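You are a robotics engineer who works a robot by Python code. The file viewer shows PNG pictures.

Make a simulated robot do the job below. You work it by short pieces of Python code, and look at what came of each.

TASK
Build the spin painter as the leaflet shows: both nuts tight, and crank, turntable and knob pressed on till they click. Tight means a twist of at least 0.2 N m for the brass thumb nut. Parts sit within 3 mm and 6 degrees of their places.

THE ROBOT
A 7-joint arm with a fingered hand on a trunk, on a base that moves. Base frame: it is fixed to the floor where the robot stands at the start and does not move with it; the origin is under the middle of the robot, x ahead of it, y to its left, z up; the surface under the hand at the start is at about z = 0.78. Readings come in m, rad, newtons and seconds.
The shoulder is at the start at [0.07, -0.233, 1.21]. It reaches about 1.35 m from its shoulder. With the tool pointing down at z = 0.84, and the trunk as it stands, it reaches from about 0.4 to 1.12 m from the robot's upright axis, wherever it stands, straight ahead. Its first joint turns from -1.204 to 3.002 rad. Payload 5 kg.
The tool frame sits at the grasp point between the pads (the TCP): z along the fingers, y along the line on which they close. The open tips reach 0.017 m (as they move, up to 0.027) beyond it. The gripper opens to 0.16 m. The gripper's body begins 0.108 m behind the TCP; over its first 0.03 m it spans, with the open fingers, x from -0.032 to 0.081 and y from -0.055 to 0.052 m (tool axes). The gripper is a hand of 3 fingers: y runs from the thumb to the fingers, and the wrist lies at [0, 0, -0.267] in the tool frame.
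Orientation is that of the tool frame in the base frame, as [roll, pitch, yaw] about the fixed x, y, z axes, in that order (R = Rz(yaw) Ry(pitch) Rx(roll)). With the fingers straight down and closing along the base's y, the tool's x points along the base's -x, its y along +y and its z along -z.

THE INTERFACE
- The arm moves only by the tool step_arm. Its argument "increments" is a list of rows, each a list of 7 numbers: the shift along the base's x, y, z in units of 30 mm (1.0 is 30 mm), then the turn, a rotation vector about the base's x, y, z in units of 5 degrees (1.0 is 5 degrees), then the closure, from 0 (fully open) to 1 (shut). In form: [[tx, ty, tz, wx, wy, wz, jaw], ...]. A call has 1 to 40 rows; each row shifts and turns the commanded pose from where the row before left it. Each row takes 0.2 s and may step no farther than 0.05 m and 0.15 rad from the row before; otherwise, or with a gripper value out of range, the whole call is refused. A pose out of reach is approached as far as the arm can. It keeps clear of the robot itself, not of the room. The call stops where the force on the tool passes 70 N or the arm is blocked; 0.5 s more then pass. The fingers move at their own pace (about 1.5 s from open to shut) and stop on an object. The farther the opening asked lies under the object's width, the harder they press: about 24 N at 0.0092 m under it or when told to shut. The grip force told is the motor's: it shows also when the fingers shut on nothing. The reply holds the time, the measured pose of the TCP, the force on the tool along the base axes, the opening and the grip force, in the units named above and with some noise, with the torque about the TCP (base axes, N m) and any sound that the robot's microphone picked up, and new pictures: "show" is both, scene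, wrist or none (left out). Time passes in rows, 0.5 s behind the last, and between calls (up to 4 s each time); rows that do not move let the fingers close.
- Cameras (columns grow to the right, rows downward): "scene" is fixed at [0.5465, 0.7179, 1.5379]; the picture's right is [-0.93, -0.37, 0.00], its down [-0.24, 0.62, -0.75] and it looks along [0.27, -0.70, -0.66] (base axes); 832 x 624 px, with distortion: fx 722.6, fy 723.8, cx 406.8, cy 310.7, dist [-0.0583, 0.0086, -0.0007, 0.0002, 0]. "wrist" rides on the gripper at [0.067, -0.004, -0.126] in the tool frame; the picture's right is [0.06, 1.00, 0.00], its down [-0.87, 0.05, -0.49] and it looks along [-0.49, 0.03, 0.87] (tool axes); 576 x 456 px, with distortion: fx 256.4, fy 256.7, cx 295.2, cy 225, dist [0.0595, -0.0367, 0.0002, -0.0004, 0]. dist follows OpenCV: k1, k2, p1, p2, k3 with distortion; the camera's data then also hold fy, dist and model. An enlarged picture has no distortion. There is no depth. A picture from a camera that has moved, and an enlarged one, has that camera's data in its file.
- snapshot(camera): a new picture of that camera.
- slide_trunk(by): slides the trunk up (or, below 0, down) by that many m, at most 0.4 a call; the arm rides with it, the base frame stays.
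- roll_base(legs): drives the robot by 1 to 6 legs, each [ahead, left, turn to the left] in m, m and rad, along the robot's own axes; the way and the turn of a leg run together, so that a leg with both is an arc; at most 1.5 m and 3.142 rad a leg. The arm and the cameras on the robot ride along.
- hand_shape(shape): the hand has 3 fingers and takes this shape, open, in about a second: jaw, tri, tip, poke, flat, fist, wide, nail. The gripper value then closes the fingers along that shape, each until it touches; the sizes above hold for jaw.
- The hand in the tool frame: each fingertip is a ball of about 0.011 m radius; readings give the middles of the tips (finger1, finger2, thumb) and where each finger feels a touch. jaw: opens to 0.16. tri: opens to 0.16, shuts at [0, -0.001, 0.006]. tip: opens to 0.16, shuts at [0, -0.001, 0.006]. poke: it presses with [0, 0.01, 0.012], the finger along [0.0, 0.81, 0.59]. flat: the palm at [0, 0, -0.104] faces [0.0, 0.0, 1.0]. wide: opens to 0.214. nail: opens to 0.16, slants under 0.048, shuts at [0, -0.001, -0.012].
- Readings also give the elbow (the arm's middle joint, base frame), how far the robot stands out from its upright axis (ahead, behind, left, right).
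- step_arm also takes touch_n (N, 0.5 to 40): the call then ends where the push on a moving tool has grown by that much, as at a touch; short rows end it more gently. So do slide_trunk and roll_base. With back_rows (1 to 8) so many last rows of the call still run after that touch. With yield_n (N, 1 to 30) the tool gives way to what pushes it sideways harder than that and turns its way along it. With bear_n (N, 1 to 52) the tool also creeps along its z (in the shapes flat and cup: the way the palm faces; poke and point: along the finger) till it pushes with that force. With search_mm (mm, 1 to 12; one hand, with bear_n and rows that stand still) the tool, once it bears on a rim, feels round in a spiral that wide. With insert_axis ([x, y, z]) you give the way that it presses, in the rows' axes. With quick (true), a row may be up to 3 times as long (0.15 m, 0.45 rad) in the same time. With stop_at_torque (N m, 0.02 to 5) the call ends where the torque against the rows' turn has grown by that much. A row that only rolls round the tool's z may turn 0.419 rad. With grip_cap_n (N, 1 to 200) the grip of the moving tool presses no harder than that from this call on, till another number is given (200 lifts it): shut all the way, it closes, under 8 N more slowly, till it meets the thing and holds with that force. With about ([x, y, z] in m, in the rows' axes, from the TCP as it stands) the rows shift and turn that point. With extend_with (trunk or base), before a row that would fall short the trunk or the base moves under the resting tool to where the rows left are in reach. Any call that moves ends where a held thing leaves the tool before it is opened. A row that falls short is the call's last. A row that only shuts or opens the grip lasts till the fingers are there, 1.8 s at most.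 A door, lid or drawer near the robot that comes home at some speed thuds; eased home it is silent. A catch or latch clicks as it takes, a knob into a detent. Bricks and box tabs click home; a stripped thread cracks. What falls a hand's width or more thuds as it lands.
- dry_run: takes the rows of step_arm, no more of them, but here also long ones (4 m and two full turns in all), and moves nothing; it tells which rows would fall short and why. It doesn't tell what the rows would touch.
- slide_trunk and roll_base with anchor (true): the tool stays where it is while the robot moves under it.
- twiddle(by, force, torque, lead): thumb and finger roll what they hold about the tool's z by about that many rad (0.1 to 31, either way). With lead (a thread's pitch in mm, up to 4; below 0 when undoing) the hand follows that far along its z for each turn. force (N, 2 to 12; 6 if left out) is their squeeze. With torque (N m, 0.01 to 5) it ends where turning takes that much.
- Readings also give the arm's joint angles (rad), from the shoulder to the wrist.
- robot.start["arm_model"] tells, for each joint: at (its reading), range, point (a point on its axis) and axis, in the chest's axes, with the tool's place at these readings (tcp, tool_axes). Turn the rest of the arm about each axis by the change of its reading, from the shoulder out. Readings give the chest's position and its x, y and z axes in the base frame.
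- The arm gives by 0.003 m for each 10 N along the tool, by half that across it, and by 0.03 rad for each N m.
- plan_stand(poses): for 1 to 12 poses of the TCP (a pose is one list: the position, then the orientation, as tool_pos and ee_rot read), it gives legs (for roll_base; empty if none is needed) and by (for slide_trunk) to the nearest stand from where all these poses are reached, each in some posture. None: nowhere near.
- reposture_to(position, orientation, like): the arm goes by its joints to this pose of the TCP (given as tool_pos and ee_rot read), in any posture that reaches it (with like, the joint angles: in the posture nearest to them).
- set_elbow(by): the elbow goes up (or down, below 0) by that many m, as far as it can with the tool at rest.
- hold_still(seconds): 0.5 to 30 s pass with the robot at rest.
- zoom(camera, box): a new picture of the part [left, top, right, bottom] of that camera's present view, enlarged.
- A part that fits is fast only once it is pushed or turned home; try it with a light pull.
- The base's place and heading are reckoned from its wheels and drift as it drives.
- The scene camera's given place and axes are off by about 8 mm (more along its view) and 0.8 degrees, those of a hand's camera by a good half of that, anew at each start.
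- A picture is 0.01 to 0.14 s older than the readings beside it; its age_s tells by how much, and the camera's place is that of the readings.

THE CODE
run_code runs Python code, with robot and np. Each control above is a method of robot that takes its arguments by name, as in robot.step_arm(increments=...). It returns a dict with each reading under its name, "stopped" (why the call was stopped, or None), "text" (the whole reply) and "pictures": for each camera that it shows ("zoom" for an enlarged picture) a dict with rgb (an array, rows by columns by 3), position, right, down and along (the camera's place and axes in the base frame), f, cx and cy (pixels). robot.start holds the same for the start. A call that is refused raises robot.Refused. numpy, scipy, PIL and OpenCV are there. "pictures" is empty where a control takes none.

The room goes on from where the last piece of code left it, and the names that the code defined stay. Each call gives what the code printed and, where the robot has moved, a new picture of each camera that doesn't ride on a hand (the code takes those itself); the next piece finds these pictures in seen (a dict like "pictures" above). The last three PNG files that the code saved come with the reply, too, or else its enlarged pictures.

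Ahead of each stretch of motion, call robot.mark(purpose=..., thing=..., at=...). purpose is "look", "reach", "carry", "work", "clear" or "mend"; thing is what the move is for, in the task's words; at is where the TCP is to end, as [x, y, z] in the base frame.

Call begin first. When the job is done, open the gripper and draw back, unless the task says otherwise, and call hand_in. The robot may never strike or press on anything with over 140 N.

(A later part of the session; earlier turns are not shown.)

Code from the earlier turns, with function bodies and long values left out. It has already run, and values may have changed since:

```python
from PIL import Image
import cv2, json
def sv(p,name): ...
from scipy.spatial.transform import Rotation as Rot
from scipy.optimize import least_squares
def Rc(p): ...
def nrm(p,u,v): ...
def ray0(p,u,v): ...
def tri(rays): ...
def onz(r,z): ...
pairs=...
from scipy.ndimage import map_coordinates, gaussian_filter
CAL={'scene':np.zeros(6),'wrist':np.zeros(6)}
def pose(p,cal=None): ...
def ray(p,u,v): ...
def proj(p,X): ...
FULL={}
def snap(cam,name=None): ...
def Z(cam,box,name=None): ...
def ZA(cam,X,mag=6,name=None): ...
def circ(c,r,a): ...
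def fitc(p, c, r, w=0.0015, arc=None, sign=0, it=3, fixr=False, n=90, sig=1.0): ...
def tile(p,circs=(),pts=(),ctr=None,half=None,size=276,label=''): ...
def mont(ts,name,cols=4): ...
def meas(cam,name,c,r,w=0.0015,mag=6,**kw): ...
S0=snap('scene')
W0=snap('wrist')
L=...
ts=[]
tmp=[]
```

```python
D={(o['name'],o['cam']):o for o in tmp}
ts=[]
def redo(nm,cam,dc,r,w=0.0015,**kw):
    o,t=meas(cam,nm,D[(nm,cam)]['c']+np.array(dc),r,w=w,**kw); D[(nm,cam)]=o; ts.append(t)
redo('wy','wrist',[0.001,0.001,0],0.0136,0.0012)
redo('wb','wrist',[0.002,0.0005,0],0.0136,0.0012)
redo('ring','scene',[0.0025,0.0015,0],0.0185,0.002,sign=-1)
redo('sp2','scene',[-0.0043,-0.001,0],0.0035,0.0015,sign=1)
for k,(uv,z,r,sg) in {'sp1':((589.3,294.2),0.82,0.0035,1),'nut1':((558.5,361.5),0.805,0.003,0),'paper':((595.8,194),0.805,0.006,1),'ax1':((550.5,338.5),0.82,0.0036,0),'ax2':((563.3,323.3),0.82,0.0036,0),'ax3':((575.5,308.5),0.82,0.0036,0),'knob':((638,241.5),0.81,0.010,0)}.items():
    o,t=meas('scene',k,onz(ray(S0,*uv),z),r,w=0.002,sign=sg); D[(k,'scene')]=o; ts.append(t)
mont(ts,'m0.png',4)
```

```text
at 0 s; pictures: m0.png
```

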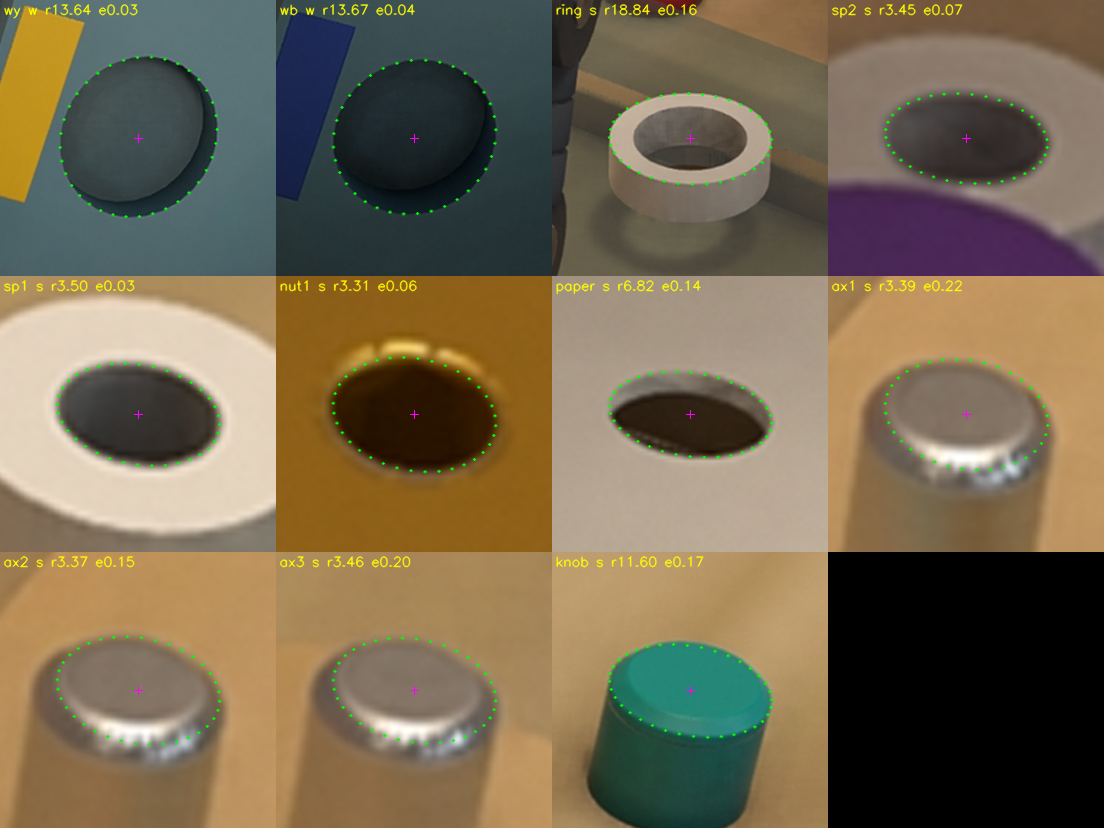

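```python
OBS=[o for k,o in D.items() if k[0] not in('ax1','ax2','ax3','knob')]
for o in OBS: o['view']=0 if o['cam']=='wrist' else -1
PT={}
SAMEZ=[['h_pur','h_grn','h_org'],['wr','wy','wb'],['sp1','sp2'],['nut1','nut2'],['ax1','ax2','ax3']]
PRI={}  # name -> (xyz, sigma xyz)
def ba(verbose=True,vs=(0.0003,0.0006)):
    names=sorted({o['name'] for o in OBS if sum(q['name']==o['name'] for q in OBS)>=2})
    ob=[o for o in OBS if o['name'] in names]; views=sorted({o['view'] for o in ob if o['view']>=0})
    X0=[PT.get(n,[o for o in ob if o['name']==n][0]['c']) for n in names]
    x0=np.r_[CAL['scene'],CAL['wrist'],np.ravel(X0),np.zeros(6*len(views))]; nP=len(names)
    RR=[]
    for o in ob:
        u,_,vt=np.linalg.svd(Rc(o)); RR.append(u@vt)
    def res(x,det=False):
        cal={'scene':x[:6],'wrist':x[6:12]}; P=dict(zip(names,x[12:12+3*nP].reshape(-1,3))); V=dict(zip(views,x[12+3*nP:].reshape(-1,6))); out=[];dd=[]
        dR={k:Rot.from_rotvec(v[3:]).as_matrix() for k,v in cal.items()}; vR={k:Rot.from_rotvec(v[3:]).as_matrix() for k,v in V.items()}
        for o,R in zip(ob,RR):
            c=cal[o['cam']]; pos=o['position']+R@c[:3]; R2=R@dR[o['cam']]
            if o['view']>=0: pos=pos+V[o['view']][:3]; R2=vR[o['view']]@R2
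            q=(P[o['name']]-pos)@R2; e=(q[:2]/q[2]-o['n'])*q[2]; dd.append(e)
            out+=list(e/o.get('sig',0.00015 if o['cam']=='scene' else 0.00012))
        out+=list(x[:3]/0.008)+list(x[3:6]/0.012)+list(x[6:9]/0.004)+list(x[9:12]/0.007)
        for v in V.values(): out+=list(v[:3]/vs[0])+list(v[3:]/vs[1])
        for g in SAMEZ:
            g=[n for n in g if n in P]
            out+=[(P[n][2]-P[g[0]][2])/0.0001 for n in g[1:]]
        for n,(X,s) in PRI.items():
            if n in P: out+=list((P[n]-X)/s)
        return (P,V,dd) if det else np.array(out)
    so=least_squares(res,x0,x_scale=1e-3,loss='soft_l1',f_scale=2.0); CAL['scene'][:]=so.x[:6]; CAL['wrist'][:]=so.x[6:12]
    P,V,dd=res(so.x,True); PT.update(P)
    sd=np.sqrt(np.diag(np.linalg.inv(so.jac.T@so.jac)))
    if verbose:
        print('cost',round(so.cost,1),'n',len(so.fun)-len(x0)); print('scene',(CAL['scene']*1e3).round(1),(sd[:6]*1e3).round(1)); print('wrist',(CAL['wrist']*1e3).round(1),(sd[6:12]*1e3).round(1))
        for i,n in enumerate(names): print(n,P[n].round(4),(sd[12+3*i:15+3*i]*1e3).round(1),'res',[(o['view'],round(float(np.linalg.norm(e))*1e3,2)) for o,e in zip(ob,dd) if o['name']==n])
        for k,v in V.items(): print('view',k,(v*1e3).round(2))
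np.set_printoptions(suppress=True,linewidth=170)
ba()
for k in ('ax1','ax2','ax3','knob','sp1','nut1','paper'):
    o=D[(k,'scene')]; oo,R=pose(o); print(k,onz((oo,R@np.r_[o['n'],1]),0.825).round(4))
r=robot.snapshot(camera='wrist'); print(r['text'])
```

```text
cost 1.7 n 14
scene [ 0.   0.6  0.2 -4.4 -6.6 18.4] [5.3 4.9 7.8 2.9 4.4 4.6]
wrist [-0.1  0.1 -0.1  1.6  1.5 -1.1] [3.9 3.7 3.7 5.9 3.2 5.1]
green [ 0.7372 -0.2164  0.8095] [4.4 5.  5.6] res [(-1, 0.02), (0, 0.01)]
h_grn [0.8331 0.1874 0.8006] [4.2 3.8 5.6] res [(-1, 0.02), (0, 0.01)]
h_org [0.8488 0.2656 0.8006] [4.3 4.1 5.7] res [(-1, 0.02), (0, 0.01)]
h_pur [0.8229 0.1367 0.8006] [4.2 3.7 5.6] res [(-1, 0.03), (0, 0.01)]
nut2 [ 0.8374 -0.3898  0.8011] [5.3 6.7 6.1] res [(-1, 0.06), (0, 0.04)]
ring [ 0.8636 -0.3044  0.8147] [5.2 5.9 5.8] res [(-1, 0.06), (0, 0.04)]
sp2 [ 0.7331 -0.3547  0.8117] [4.8 6.1 5.8] res [(-1, 0.04), (0, 0.02)]
wb [0.8559 0.0224 0.7997] [4.4 3.9 5.7] res [(-1, 0.03), (0, 0.02)]
wr [0.7484 0.0437 0.7997] [4.  3.8 5.7] res [(-1, 0.02), (0, 0.01)]
wy [0.8021 0.0331 0.7997] [4.2 3.8 5.7] res [(-1, 0.02), (0, 0.01)]
view 0 [ 0.   -0.    0.    0.    0.01  0.01]
ax1 [ 0.6334 -0.041   0.825 ]
ax2 [ 0.6226 -0.0789  0.825 ]
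ax3 [ 0.612 -0.117  0.825]
knob [ 0.5462 -0.3173  0.825 ]
sp1 [ 0.5984 -0.1563  0.825 ]
nut1 [0.6129 0.0019 0.825 ]
paper [ 0.6376 -0.4385  0.825 ]
taken
at 0 s; pictures: none, as the robot has not moved
```

```python
LOG=[]
def Ryaw(psi): return Rot.from_euler('z',psi,degrees=True).as_matrix()@np.diag([-1.,1,-1])
ST={'pos':np.array(robot.start['tool_pos']),'R':Rot.from_euler('xyz',robot.start['ee_rot']).as_matrix(),'jaw':0.0}
def cl(w): return float(np.clip(1-w/0.16,0,1))
def mkrows(way,p0=None,R0=None,j0=None,v=0.035,wv=0.12,ease=True):
    # way: list of (pos,R or None,closure or None); a smooth path through them
    p=ST['pos'] if p0 is None else p0; R=ST['R'] if R0 is None else R0; j=ST['jaw'] if j0 is None else j0
    P=[np.array(p,float)];Rs=[R];J=[j];T=[0.]
    for w in way:
        q=np.array(w[0],float); R2=Rs[-1] if len(w)<2 or w[1] is None else w[1]; j2=J[-1] if len(w)<3 or w[2] is None else w[2]
        vv=w[3] if len(w)>3 else v
        T.append(T[-1]+max(np.linalg.norm(q-P[-1])/vv,Rot.from_matrix(R2@Rs[-1].T).magnitude()/wv,1e-3)); P.append(q);Rs.append(R2);J.append(j2)
    tot=T[-1]
    if ease and tot>2:
        n=int(np.ceil(tot+1)); sp=np.ones(n); sp[0]=sp[-1]=0.5; ts=np.cumsum(sp)/sp.sum()*tot
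    else:
        n=max(1,int(np.ceil(tot-1e-6))); ts=np.arange(1,n+1)/n*tot
    rows=[];pp=P[0];RR=Rs[0]
    for t in ts:
        i=min(np.searchsorted(T,t-1e-9),len(T)-1); i=max(i,1); a=(t-T[i-1])/(T[i]-T[i-1])
        q=P[i-1]+a*(P[i]-P[i-1]); R2=Rot.from_rotvec(a*Rot.from_matrix(Rs[i]@Rs[i-1].T).as_rotvec()).as_matrix()@Rs[i-1]
        rows.append([*((q-pp)/0.03),*(np.degrees(Rot.from_matrix(R2@RR.T).as_rotvec())/5),float(np.clip(J[i-1]+a*(J[i]-J[i-1]),0,1))]); pp=q;RR=R2
    return [[float(x) for x in r] for r in rows]
def upd(r,full=False):
    global LAST
    LAST=r; p=snap('wrist')
    LOG.append((r['t'],np.array(r['tool_pos']),np.array(r['ee_rot']),np.array(p['position']),Rc(p)))
    ST['pos']=np.array(r['tool_pos']); ST['R']=Rot.from_euler('xyz',r['ee_rot']).as_matrix()
    if 'toolpose' in globals(): ST['pos'],ST['R']=toolpose(p)
    if full: print(r['text'])
    else:
        known=('t:','tool_pos','ee_rot','ft_force','ft_torque','gripper_width','grasp_force','shape','fingertips','joint angles','elbow','trunk travel','robot x','stands out','chest')
        e=Rot.from_matrix(ST['R']@Ryaw(0).T).as_euler('zyx',degrees=True)
        print('t',r['t'],'pos',ST['pos'].round(4),'yaw/tilt',e.round(2),'F',r['ft_force'],'T',r['ft_torque'],'w',r['gripper_width'],'g',r['grasp_force'],'stop',r['stopped'])
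        for l in r['text'].split('\n'):
            if not l.startswith(known): print('   |',l)
    return r
def step(rows,full=False,**kw):
    r=robot.step_arm(increments=rows,**kw); ST['jaw']=rows[-1][6]; return upd(r,full)
def go(way,v=0.035,wv=0.12,ease=True,full=False,extra=0,**kw):
    rows=mkrows(way,v=v,wv=wv,ease=ease); rows+=[[0,0,0,0,0,0,rows[-1][6]]]*extra
    return step(rows,full,**kw)
def dry(way,**kw):
    print(robot.dry_run(increments=mkrows(way,v=0.3,wv=0.5,ease=False),**kw)['text'])
def oray(o):
    oo,R=pose(o); d=R@np.r_[o['n'],1]; return oo,d/np.linalg.norm(d)
for k in ('ax1','ax2','ax3'): print(k,onz(oray(D[(k,'scene')]),0.815).round(4))
dry([([0.63,-0.05,0.90],Ryaw(75)),([0.63,-0.05,0.81],),([0.63,-0.05,0.88],),([0.85,0.27,0.88],),([0.85,0.27,0.82],),([0.9,0.18,0.84],),([0.85,-0.4,0.84],),([0.52,-0.48,0.84],)])
```

```text
ax1 [ 0.6346 -0.0516  0.815 ]
ax2 [ 0.6237 -0.0901  0.815 ]
ax3 [ 0.6129 -0.1287  0.815 ]
every row is in reach
fingertips at the last pose, as now bent (base frame): [[0.428, -0.47, 0.834], [0.436, -0.441, 0.834], [0.608, -0.502, 0.836]]
at 0 s; pictures: scene
```

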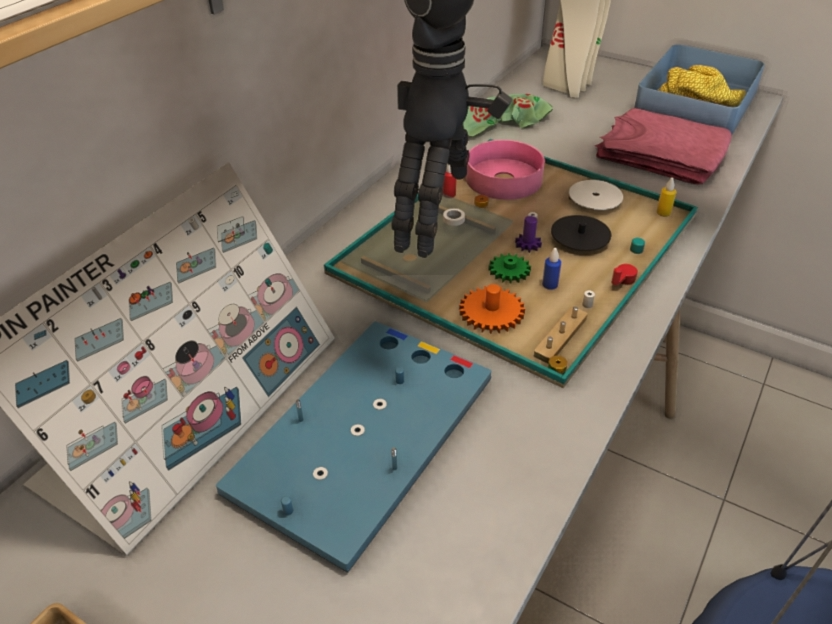

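```python
robot.mark(purpose='reach',thing='first axle',at=[0.635,-0.052,0.815])
r=robot.hand_shape(shape='tri'); upd(r,True)
r=go([([0.705,-0.045,0.96],Ryaw(42),cl(0.06))],full=True)
snap('wrist','w0.png');
```

```text
t: 0.9
tool_pos: [0.7997, -0.0379, 1.0211]
ee_rot: [3.141, -0.002, 3.139]
ft_force: [0.7, -0.3, 0.5]
ft_torque: [0.0, -0.01, 0.05]
gripper_width: 0.1598
grasp_force: 0.0
shape: tri
fingertips: [[0.015, 0.0897, 0.0073], [-0.0146, 0.0898, 0.0067], [0.0002, -0.0917, 0.0052]]
joint angles: [1.969, 0.368, -1.813, 1.613, -1.461, 0.363, 1.22]
elbow: [0.5707, -0.4022, 1.4117]
trunk travel left (down, up): [-0.6, 0.34]
robot x, y, heading: [0.0023, 0.0015, -0.001]
stands out: [0.859, 0.28, 0.28, 0.492]
chest position: [0.0068, -0.0034, 1.2098]
chest axes: [[1.0, 0.0, -0.0051], [0.0, 1.0, 0.0027], [0.0051, -0.0027, 1.0]]
t: 3.7
tool_pos: [0.7043, -0.0425, 0.9612]
ee_rot: [-3.14, 0.003, -2.41]
ft_force: [0.8, -0.1, 0.3]
ft_torque: [0.0, -0.03, 0.01]
gripper_width: 0.0586
grasp_force: 0.0
shape: tri
fingertips: [[0.0147, 0.0401, 0.0073], [-0.0154, 0.0404, 0.0071], [0.0, -0.0422, 0.0051]]
joint angles: [2.115, 0.386, -2.065, 1.927, -1.145, 0.368, 0.764]
elbow: [0.5344, -0.4155, 1.4706]
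joints allow a turn about the tool's z of: [2.269, -3.84]
trunk travel left (down, up): [-0.6, 0.34]
robot x, y, heading: [0.0023, 0.0015, -0.001]
stands out: [0.774, 0.28, 0.28, 0.507]
chest position: [0.0039, -0.0042, 1.2097]
chest axes: [[1.0, 0.0, -0.0046], [0.0, 1.0, 0.0027], [0.0046, -0.0027, 1.0]]
at 4 s; pictures: scene, w0.png
```

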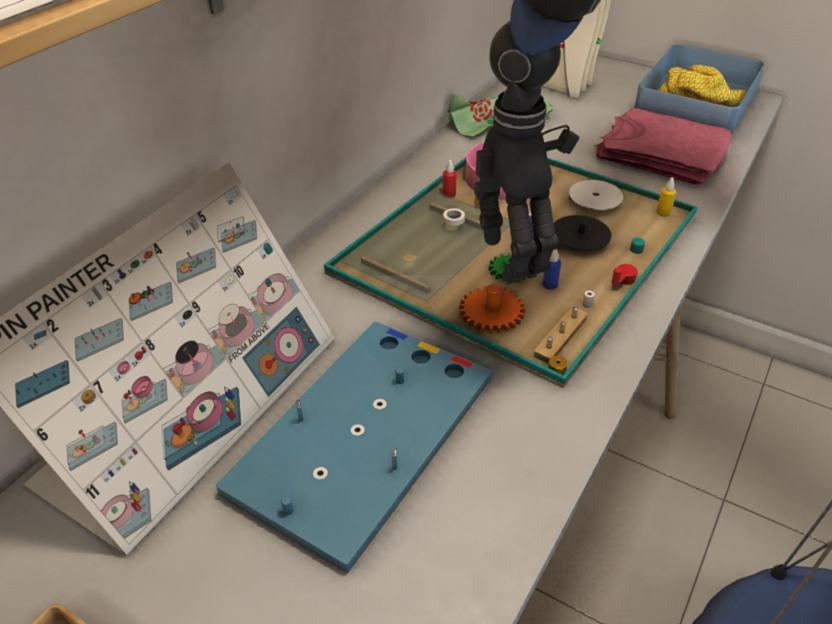

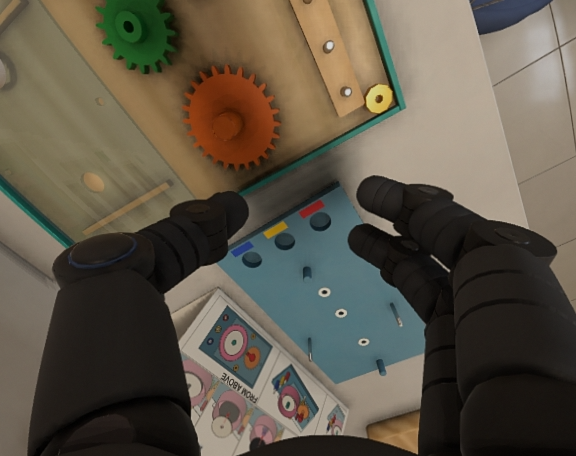

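```python
RAD={'h_pur':(0.009,-1),'h_grn':(0.009,-1),'h_org':(0.009,-1),'wr':(0.0139,0),'wy':(0.0139,0),'wb':(0.0139,0),'green':(0.0043,1),'ring':(0.019,-1),'nut2':(0.0033,0),'nut1':(0.0033,0),'sp1':(0.0035,1),'sp2':(0.0035,1),'paper':(0.0068,1)}
VIEW=[0]
def survey(names,w=0.003,name='m0.png',guess={}):
    VIEW[0]+=1; ts=[]; out=[]
    for k in names:
        c=guess.get(k,PT.get(k)); u,v=proj(FULL['wrist'],np.array(c))
        if not(5<u<571 and 5<v<451): print(k,'out of view'); continue
        o,t=meas('wrist',k,c,RAD[k][0],w=w,sign=RAD[k][1]); o['view']=VIEW[0]; out.append(o); ts.append(t)
    mont(ts,name,5); return out
g={'nut1':onz(ray(FULL['wrist'],379,98.5),0.797)}
new=survey(['h_pur','h_grn','h_org','wr','wy','wb','green','nut1'],guess=g)
for k in PT: print(k,proj(FULL['wrist'],PT[k]).round(1))
p=Z('wrist',[280,0,420,125],'z0.png'); ZAX1=p
Z('scene',[470,170,580,290],'z1.png');
```

```text
green [125.7  30.5]
h_grn [339.  313.7]
h_org [361.7 341.9]
h_pur [322.5 293. ]
nut2 [ 2.9 37.2]
ring [-23.4  73.2]
sp2 [ 70.2 -13.8]
wb [250.1 261.1]
wr [317.9 223.4]
wy [282.6 243. ]
at 4 s; pictures: m0.png, z0.png, z1.png
```

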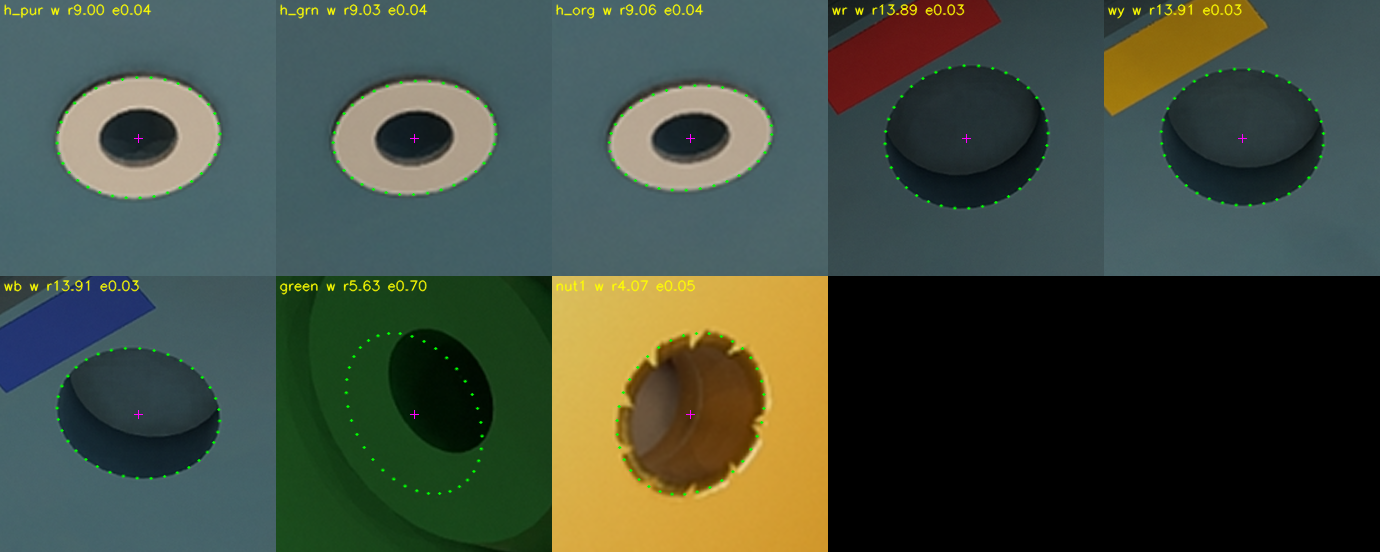

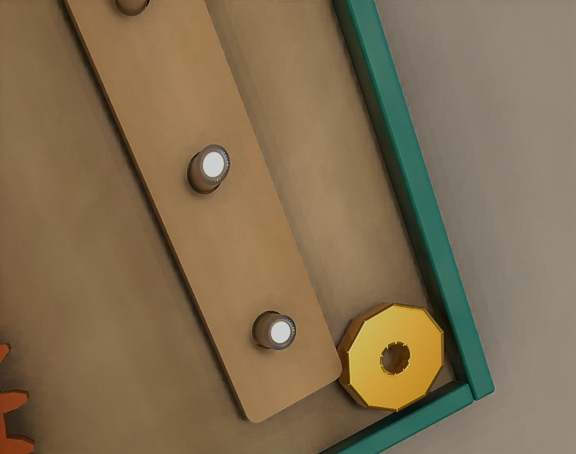

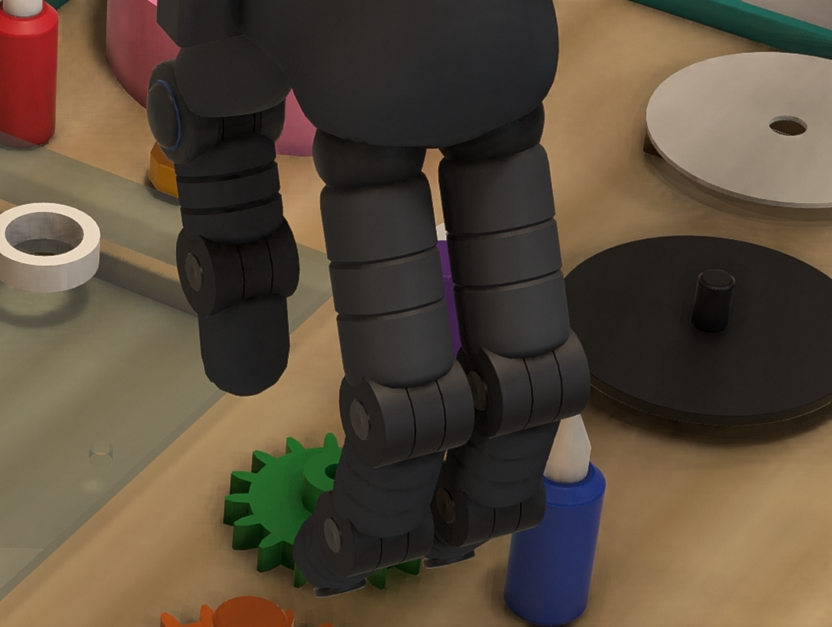

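```python
OBS+=[o for o in new if o['name']!='green']
ts=[]
o,t=meas('wrist','green',onz(ray(FULL['wrist'],128,27),0.81),0.0043,w=0.002,sign=1); o['view']=VIEW[0]; OBS.append(o); ts.append(t)
ba()
for k,uv in (('ax1',(280.5,331)),('ax2',(213,164))):
    o,t=meas('wrist',k,onz(ray(ZAX1,*uv),0.815),0.0025,w=0.001,sign=-1); o['view']=VIEW[0]; D[(k,'w1')]=o; ts.append(t)
    print(k,tri([oray(o),oray(D[(k,'scene')])]))
mont(ts,'m0.png')
for l in LOG:
    Rt=Rot.from_euler('xyz',l[2]).as_matrix(); print((Rt.T@(l[3]-l[1])).round(4), Rot.from_matrix(Rt.T@l[4]).as_rotvec().round(4))
Rt=Rot.from_euler('xyz',robot.start['ee_rot']).as_matrix(); print(Rt.T@(W0['position']-robot.start['tool_pos']),Rot.from_matrix(Rt.T@Rc(W0)).as_rotvec().round(4))
```

```text
cost 3.6 n 30
scene [ 1.7  2.5 -0.7 -2.4 -5.6 19.4] [4.8 3.6 5.8 1.2 4.  4.1]
wrist [-3.6  0.5 -0.1  9.3  1.6  0.2] [1.1 2.  3.2 1.6 2.8 4.6]
green [ 0.735  -0.2212  0.8071] [0.8 0.8 4.4] res [(-1, 0.06), (0, 0.02), (1, 0.01)]
h_grn [0.8316 0.185  0.7984] [2.  2.2 4.3] res [(-1, 0.03), (0, 0.03), (1, 0.05)]
h_org [0.8474 0.2635 0.7984] [2.3 2.6 4.3] res [(-1, 0.04), (0, 0.04), (1, 0.04)]
h_pur [0.8214 0.134  0.7984] [1.7 1.9 4.3] res [(-1, 0.01), (0, 0.03), (1, 0.02)]
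nut1 [ 0.6124 -0.0233  0.8007] [1.3 1.4 4.3] res [(-1, 0.01), (1, 0.01)]
nut2 [ 0.8349 -0.393   0.8007] [1.5 1.7 4.3] res [(-1, 0.02), (0, 0.01)]
ring [ 0.8614 -0.308   0.8139] [1.2 1.4 4.3] res [(-1, 0.06), (0, 0.03)]
sp2 [ 0.7307 -0.3605  0.8093] [1.3 1.6 4.5] res [(-1, 0.02), (0, 0.01)]
wb [0.8544 0.0191 0.7975] [1.3 1.4 4.3] res [(-1, 0.03), (0, 0.03), (1, 0.05)]
wr [0.7465 0.0408 0.7975] [1.2 1.4 4.3] res [(-1, 0.04), (0, 0.04), (1, 0.05)]
wy [0.8005 0.03   0.7975] [1.2 1.4 4.3] res [(-1, 0.03), (0, 0.03), (1, 0.03)]
view 0 [-0.02 -0.01  0.01  0.12  0.01  0.16]
view 1 [ 0.02  0.01 -0.01 -0.12 -0.04 -0.15]
ax1 (array([ 0.63186294, -0.05187522,  0.8155901 ]), [np.float64(9.910831179024961e-05), np.float64(9.910831179020157e-05)])
ax2 (array([ 0.62095097, -0.09042283,  0.81553722]), [np.float64(0.0001347704197727404), np.float64(0.00013477041977269735)])
[ 0.0671 -0.0035 -0.1252] [-0.413  -0.385   1.4705]
[ 0.0665 -0.0044 -0.1252] [-0.4108 -0.3862  1.4717]
[ 0.06703957 -0.00387124 -0.12436016] [-0.4136 -0.3867  1.4705]
at 4 s; pictures: m0.png
```

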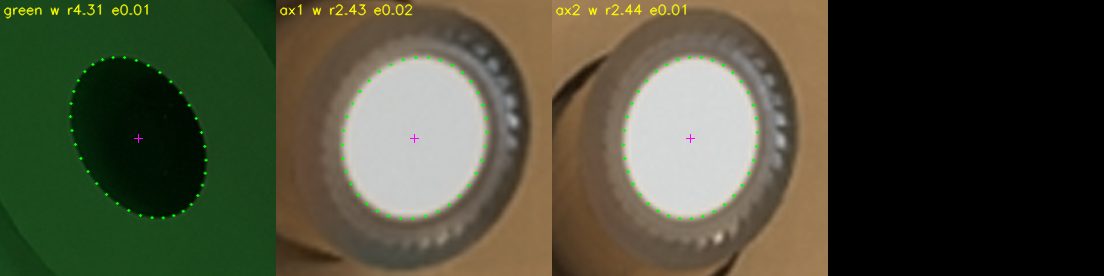

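```python
def mount():
    t=[];q=[]
    for l in LOG:
        Rt=Rot.from_euler('xyz',l[2]).as_matrix(); u,_,vt=np.linalg.svd(l[4]); t.append(Rt.T@(l[3]-l[1])); q.append(Rt.T@u@vt)
    return np.median(t,0) if len(t)>8 else np.array([0.0669,-0.0039,-0.1255]),Rot.from_matrix(np.array(q)).mean().as_matrix()
def toolpose(p):
    t,Rm=mount(); u,_,vt=np.linalg.svd(Rc(p)); R=u@vt@Rm.T
    return np.array(p['position'])-R@t,R
r=robot.hand_shape(shape='tip'); ST['jaw']=0; upd(r,True)
r=go([([0.632,-0.052,0.875],Ryaw(75),cl(0.022))],full=True,extra=2)
print(ST)
snap('wrist','w0.png'); ZA('scene',[0.632,-0.052,0.88],4,'z0.png');
```

```text
t: 4.6
tool_pos: [0.7043, -0.0424, 0.9612]
ee_rot: [-3.14, 0.003, -2.41]
ft_force: [-0.2, -1.3, 0.3]
ft_torque: [0.0, -0.02, 0.0]
gripper_width: 0.1583
grasp_force: 0.0
shape: tip
fingertips: [[0.0152, 0.0869, 0.0067], [-0.0151, 0.0873, 0.0075], [-0.0004, -0.0897, 0.0062]]
joint angles: [2.115, 0.386, -2.065, 1.927, -1.145, 0.368, 0.764]
elbow: [0.5344, -0.4155, 1.4706]
trunk travel left (down, up): [-0.6, 0.34]
robot x, y, heading: [0.0023, 0.0015, -0.001]
stands out: [0.784, 0.28, 0.28, 0.507]
chest position: [0.0039, -0.0042, 1.2097]
chest axes: [[1.0, 0.0, -0.0046], [0.0, 1.0, 0.0027], [0.0046, -0.0027, 1.0]]
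t: 6.7
tool_pos: [0.6302, -0.0528, 0.8761]
ee_rot: [-3.14, 0.003, -1.831]
ft_force: [-0.5, -0.3, -0.2]
mean force: [-0.33, 0.04, 0.32]
ft_torque: [-0.02, -0.02, -0.02]
gripper_width: 0.043
grasp_force: 0.0
shape: tip
fingertips: [[0.0154, 0.0261, 0.007], [-0.0153, 0.0251, 0.0072], [-0.0004, -0.0401, 0.0055]]
joint angles: [2.059, 0.396, -2.138, 2.105, -1.04, 0.204, 0.326]
elbow: [0.5485, -0.4194, 1.4416]
joints allow a turn about the tool's z of: [2.618, -3.316]
trunk travel left (down, up): [-0.6, 0.34]
robot x, y, heading: [0.0023, 0.0015, -0.001]
stands out: [0.718, 0.28, 0.28, 0.516]
chest position: [0.0037, -0.0043, 1.2102]
chest axes: [[1.0, 0.0, -0.0045], [0.0, 1.0, 0.0028], [0.0045, -0.0028, 1.0]]
{'pos': array([ 0.63020295, -0.05294984,  0.87673232]), 'R': array([[-0.25748044, -0.96628152,  0.00196018],
       [-0.96628132,  0.25748364,  0.00160758],
       [-0.00205809, -0.00148017, -0.99999679]]), 'jaw': 0.8625}
at 7 s; pictures: scene, w0.png, z0.png
```

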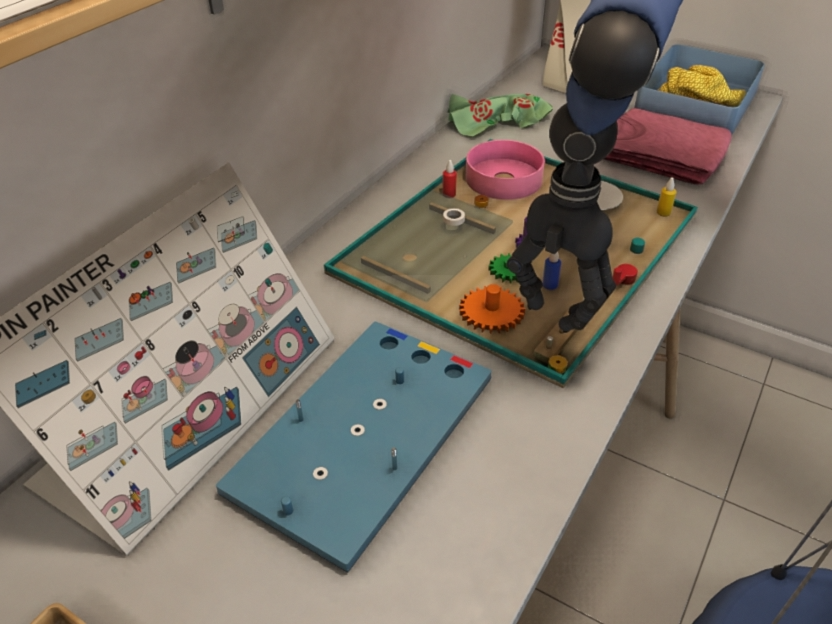

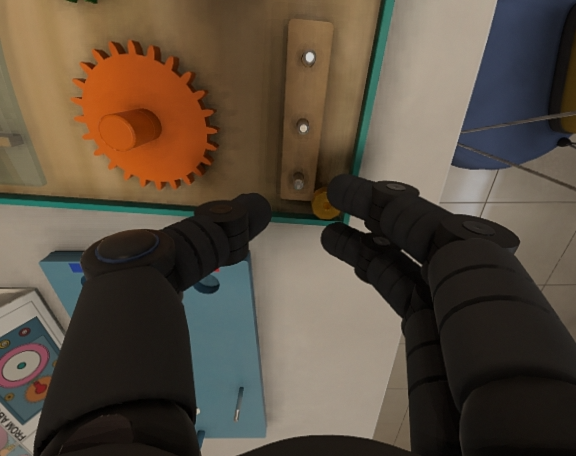

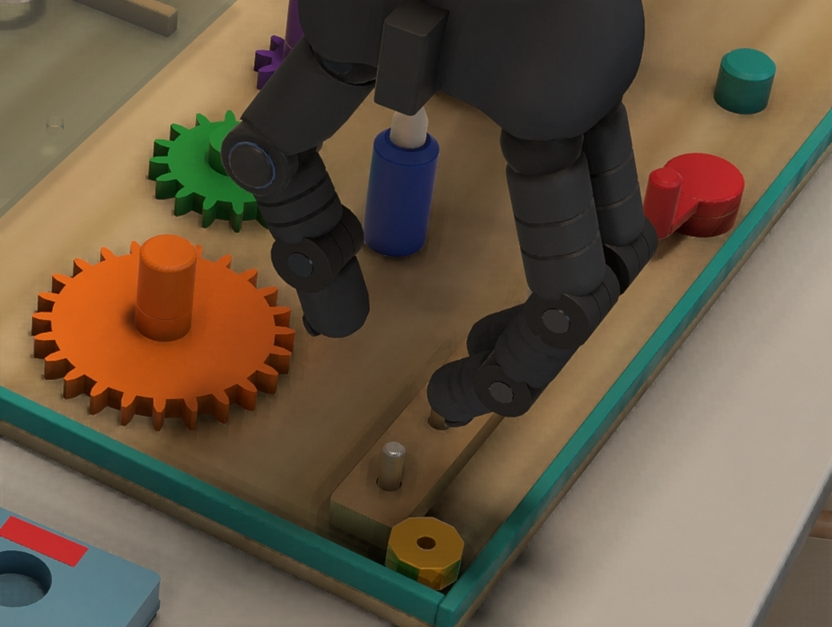

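```python
p=snap('wrist','w0.png'); print(toolpose(p)); Z('wrist',[220,130,400,280],'z0.png'); ZA('scene',[0.632,-0.052,0.87],6,'z1.png')
print(robot.dry_run(increments=[[0,0,0,0,0,0,cl(0.022)]])['text'])
```

```text
(array([ 0.63020068, -0.05294941,  0.87673229]), array([[-0.25753737, -0.96626645,  0.0019113 ],
       [-0.96626615,  0.25754049,  0.00161731],
       [-0.00205499, -0.00143031, -0.99999687]]))
every row is in reach
fingertips at the last pose, as now bent (base frame): [[0.605, -0.061, 0.87], [0.613, -0.032, 0.87], [0.658, -0.06, 0.871]]
at 7 s; pictures: scene, w0.png, z0.png, z1.png
```

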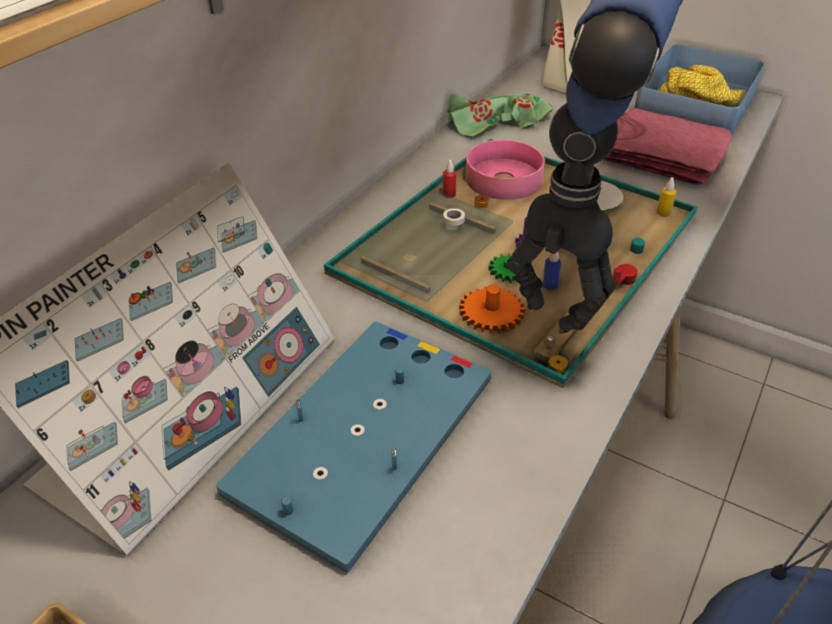

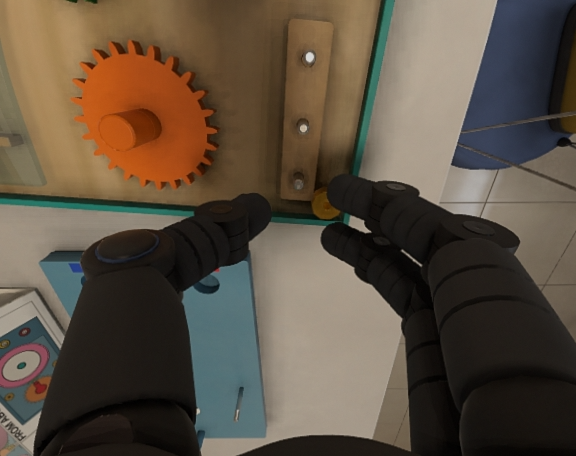

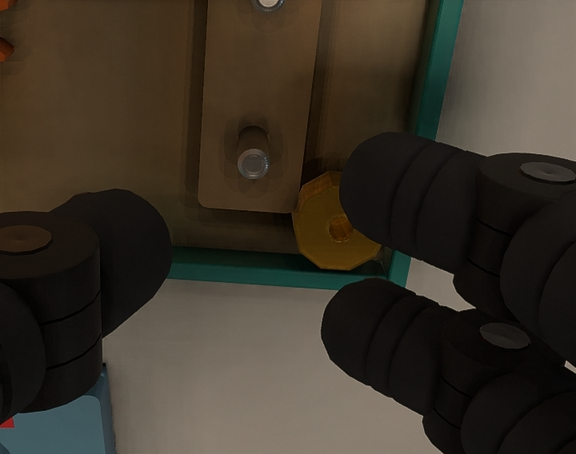

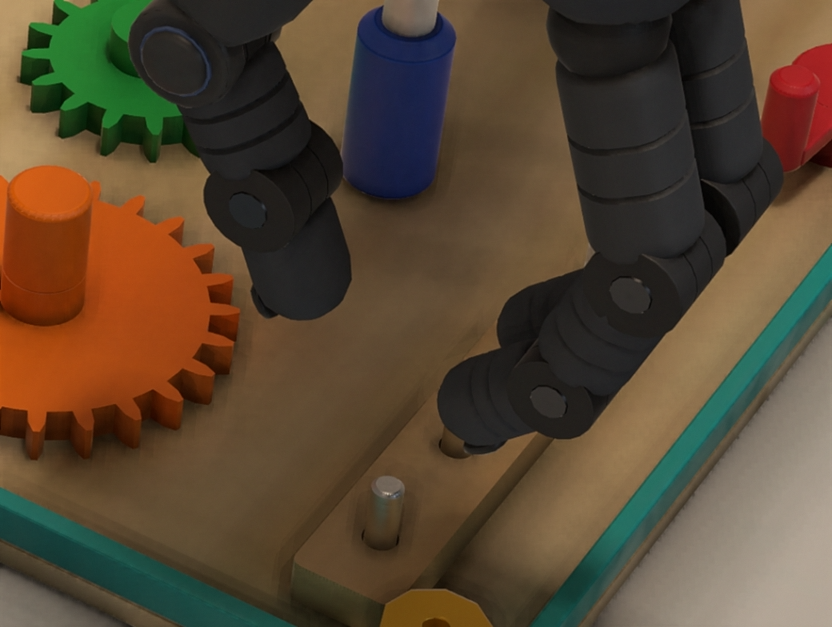

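```python
RAD.update({k:(0.00243,-1) for k in('ax1','ax2','ax3')})
g={'ax1':onz(ray(FULL['wrist'],298.7,181.5),0.8155),'ax2':onz(ray(FULL['wrist'],303.5,127),0.8155),'ax3':onz(ray(FULL['wrist'],310,57.5),0.8155)}
new=survey(['ax1','ax2','ax3'],w=0.001,guess=g)
Z('wrist',[250,10,370,105],'z0.png'); Z('wrist',[250,110,370,205],'z1.png')
for o in new: print(o['name'],o['c'],o['r'])
```

```text
ax1 [ 0.63033567 -0.05375814  0.8155    ] 0.0022642582575509947
ax2 [ 0.62001067 -0.09061544  0.8155    ] 0.0023749099421504815
ax3 [ 0.60912207 -0.12948956  0.8155    ] 0.0023622652649781936
at 7 s; pictures: m0.png, z0.png, z1.png
```

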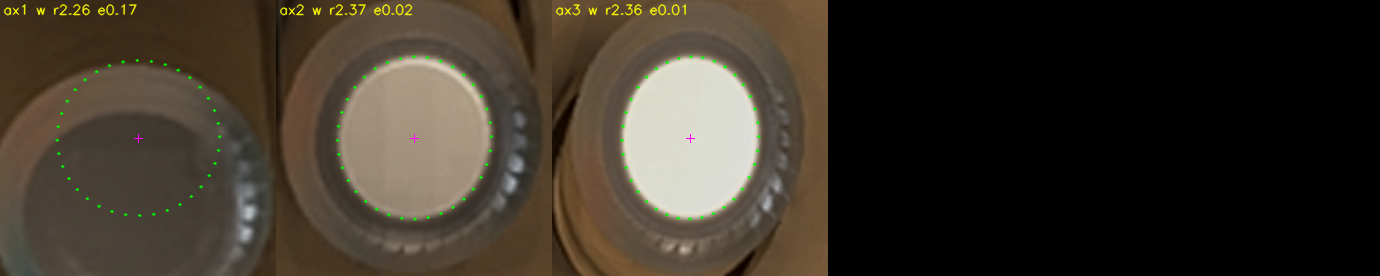

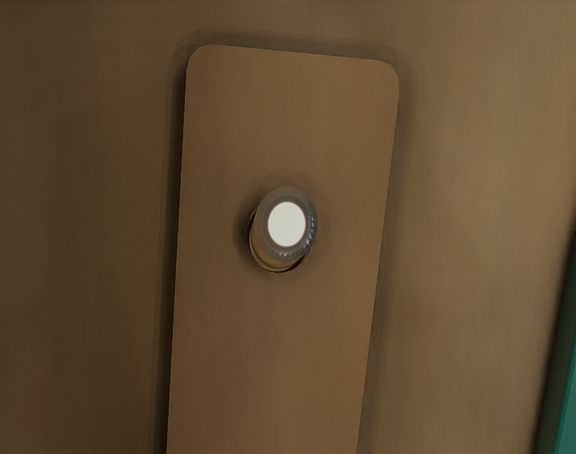

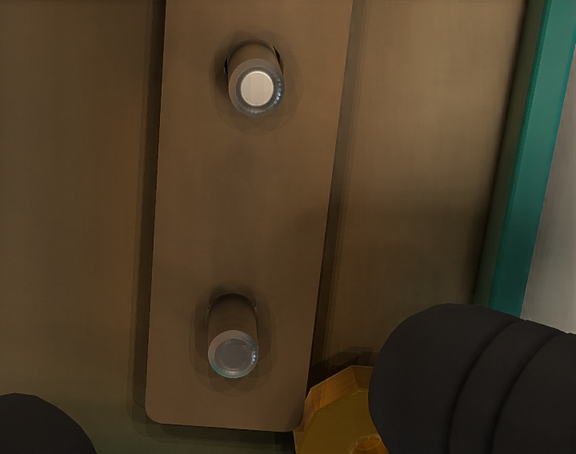

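```python
OBS+=new[1:]
o,t=meas('wrist','ax1',[0.6312,-0.0521,0.8155],0.0039,w=0.0006,sign=0); o2,t2=meas('wrist','ax1',[0.6312,-0.0521,0.8155],0.0028,w=0.0006,sign=1); mont([t,t2],'m0.png'); print(o['c'],o2['c'])
o2['view']=VIEW[0]; OBS.append(o2)
OBS+=[D[('ax1','w1')],D[('ax2','w1')]]
for k in ('ax1','ax2','ax3'):
    D[(k,'scene')]['view']=-1; D[(k,'scene')]['sig']=0.0004; OBS.append(D[(k,'scene')])
ba()
```

```text
[ 0.63092549 -0.05197441  0.8155    ] [ 0.63095714 -0.05179237  0.8155    ]
cost 5.7 n 39
scene [ 3.6  1.9  0.9 -2.2 -6.5 17.8] [4.7 3.4 5.1 1.2 3.9 4. ]
wrist [-4.4 -0.  -0.7  9.5  2.5 -1.4] [0.8 1.9 3.2 1.5 2.7 4.5]
ax1 [ 0.6316 -0.0529  0.8162] [0.9 1.  4.1] res [(2, 0.06), (1, 0.05), (-1, 0.2)]
ax2 [ 0.6208 -0.0915  0.8162] [0.8 0.8 4.1] res [(2, 0.06), (1, 0.07), (-1, 0.21)]
ax3 [ 0.6099 -0.1303  0.8162] [0.9 0.8 4.1] res [(2, 0.01), (-1, 0.11)]
green [ 0.7347 -0.2218  0.8078] [0.6 0.5 4.2] res [(-1, 0.07), (0, 0.03), (1, 0.01)]
h_grn [0.8305 0.184  0.7991] [1.8 1.9 4.1] res [(-1, 0.03), (0, 0.03), (1, 0.05)]
h_org [0.8461 0.2624 0.7991] [2.2 2.3 4.2] res [(-1, 0.04), (0, 0.05), (1, 0.04)]
h_pur [0.8204 0.1331 0.7991] [1.6 1.6 4.1] res [(-1, 0.01), (0, 0.03), (1, 0.02)]
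nut1 [ 0.612  -0.0244  0.8015] [1.  1.1 4.1] res [(-1, 0.03), (1, 0.01)]
nut2 [ 0.8348 -0.3932  0.8015] [1.3 1.4 4.1] res [(-1, 0.02), (0, 0.01)]
ring [ 0.8611 -0.3083  0.8145] [1.1 1.2 4.1] res [(-1, 0.06), (0, 0.04)]
sp2 [ 0.7308 -0.3609  0.8102] [1.1 1.3 4.2] res [(-1, 0.02), (0, 0.01)]
wb [0.8535 0.0184 0.7982] [1.1 1.2 4.1] res [(-1, 0.04), (0, 0.03), (1, 0.06)]
wr [0.7457 0.0398 0.7982] [1.1 1.2 4.1] res [(-1, 0.05), (0, 0.05), (1, 0.05)]
wy [0.7997 0.0291 0.7982] [1.1 1.2 4.1] res [(-1, 0.03), (0, 0.03), (1, 0.03)]
view 0 [ 0.08 -0.08 -0.01 -0.01 -0.11  0.16]
view 1 [-0.26  0.06  0.09 -0.02  0.23 -0.1 ]
view 2 [ 0.17  0.01 -0.08 -0.02 -0.12 -0.04]
at 7 s; pictures: m0.png
```

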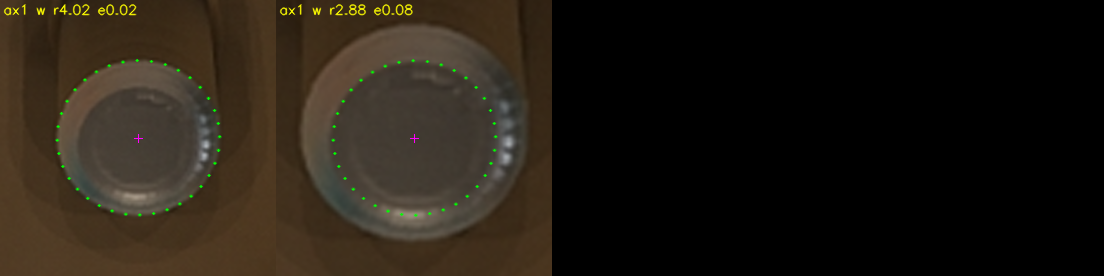

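```python
r=go([([0.6316,-0.0529,0.845],Ryaw(75),cl(0.014))],v=0.012,full=True,extra=4)
print(ST)
def tips(r=None):
    r=r or LAST; return [ST['pos']+ST['R']@np.array(t) for t in r['fingertips']]
def overlay_sph(p,Xs,rad=0.011,name='z0.png'):
    im=p['rgb'].copy(); o,R=pose(p)
    for X in Xs:
        d=(X-o)/np.linalg.norm(X-o); a=np.cross(d,[0.3,0.2,1]);a/=np.linalg.norm(a); b=np.cross(d,a)
        for t in np.linspace(0,6.283,40):
            q=proj(p,X+rad*(a*np.cos(t)+b*np.sin(t))); cv2.circle(im,(int(q[0]*16),int(q[1]*16)),16,(0,255,0),-1,cv2.LINE_AA,4)
    im=(255*(im/255.)**0.65).astype(np.uint8); Image.fromarray(im).save(name)
overlay_sph(Z('wrist',[230,150,380,270]),tips(),name='z0.png'); overlay_sph(ZA('scene',ST['pos'],6),tips(),name='z1.png')
```

```text
t: 8.8
tool_pos: [0.6326, -0.0521, 0.8438]
ee_rot: [3.141, 0.0, -1.829]
ft_force: [0.2, 0.1, -0.5]
mean force: [0.11, -0.04, -0.36]
ft_torque: [0.03, 0.01, 0.03]
gripper_width: 0.0145
grasp_force: 0.1
shape: tip
fingertips: [[0.0153, 0.0173, 0.0062], [-0.0153, 0.0169, 0.0059], [0.0001, -0.0187, 0.0049]]
joint angles: [2.016, 0.384, -2.164, 2.089, -1.018, 0.161, 0.318]
elbow: [0.5614, -0.4156, 1.4227]
joints allow a turn about the tool's z of: [2.618, -3.316]
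trunk travel left (down, up): [-0.6, 0.34]
robot x, y, heading: [0.0023, 0.0015, -0.001]
stands out: [0.708, 0.28, 0.28, 0.51]
chest position: [0.0057, -0.0028, 1.2108]
chest axes: [[1.0, 0.0, -0.0046], [0.0, 1.0, 0.0028], [0.0046, -0.0028, 1.0]]
{'pos': array([ 0.63272399, -0.05351406,  0.84400539]), 'R': array([[-0.25968495, -0.96569076, -0.0022529 ],
       [-0.96569339,  0.25968439,  0.00054412],
       [ 0.00005959,  0.00231691, -0.99999731]]), 'jaw': 0.9125}
at 9 s; pictures: scene, z0.png, z1.png
```

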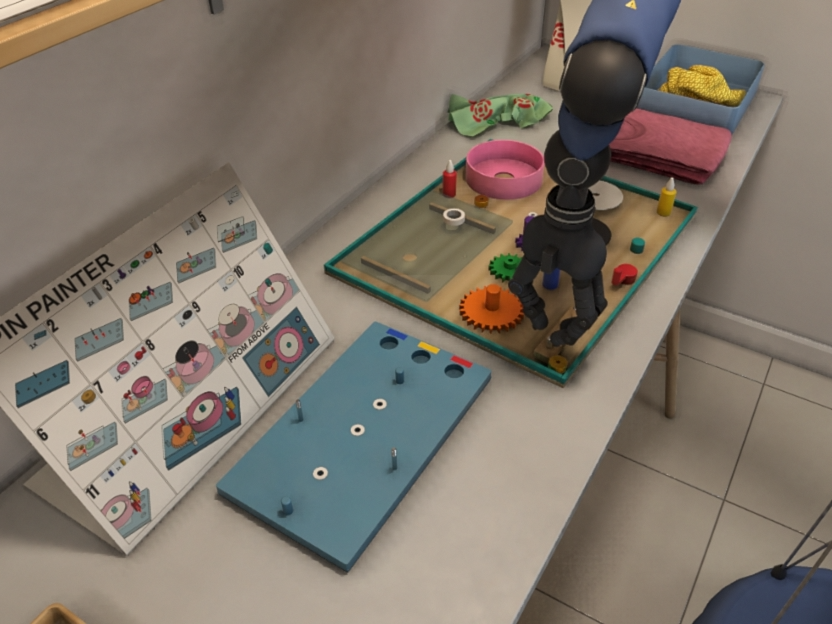

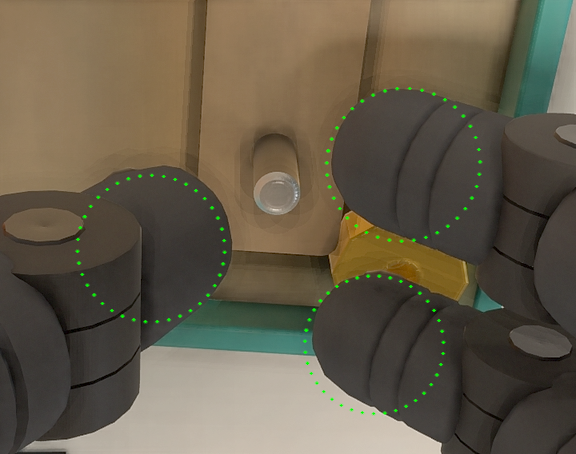

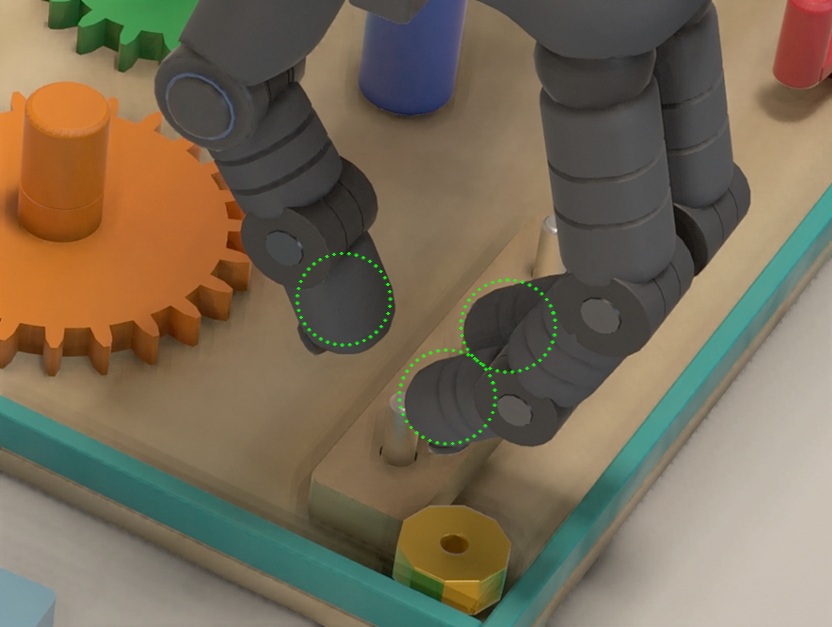

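```python
def ov(p,circs=(),pts=(),segs=(),name='z0.png',gam=0.8):
    im=(255*(p['rgb']/255.)**gam).astype(np.uint8); cols=[(0,255,0),(255,0,255),(0,255,255),(255,255,0),(255,80,80),(255,255,255)]
    for i,(c,r) in enumerate(circs):
        for q in proj(p,circ(np.array(c,float),r,np.linspace(0,6.283,40,endpoint=False))): cv2.circle(im,(int(q[0]*16),int(q[1]*16)),14,cols[i%6],-1,cv2.LINE_AA,4)
    for X in pts:
        q=proj(p,np.array(X,float)); cv2.drawMarker(im,(int(round(q[0])),int(round(q[1]))),(255,0,255),cv2.MARKER_CROSS,11,1)
    for a,b in segs:
        for q in proj(p,np.linspace(a,b,40)): cv2.circle(im,(int(q[0]*16),int(q[1]*16)),12,(0,255,0),-1,cv2.LINE_AA,4)
    if name: Image.fromarray(im).save(name)
    return im
a=PT['ax1']; snap('scene')
p=ZA('wrist',a,8); ov(p,[([a[0],a[1],z],0.0044) for z in (0.795,0.798,0.801)],name='z0.png',gam=0.6)
p=ZA('scene',[a[0],a[1],0.80],12); ov(p,[([a[0],a[1],z],0.0044) for z in (0.795,0.798,0.801)],name='z1.png',gam=0.6)
for nm,uv in dict(trayfloor=(0,0)).items(): pass
```

```text
at 9 s; pictures: z0.png, z1.png
```

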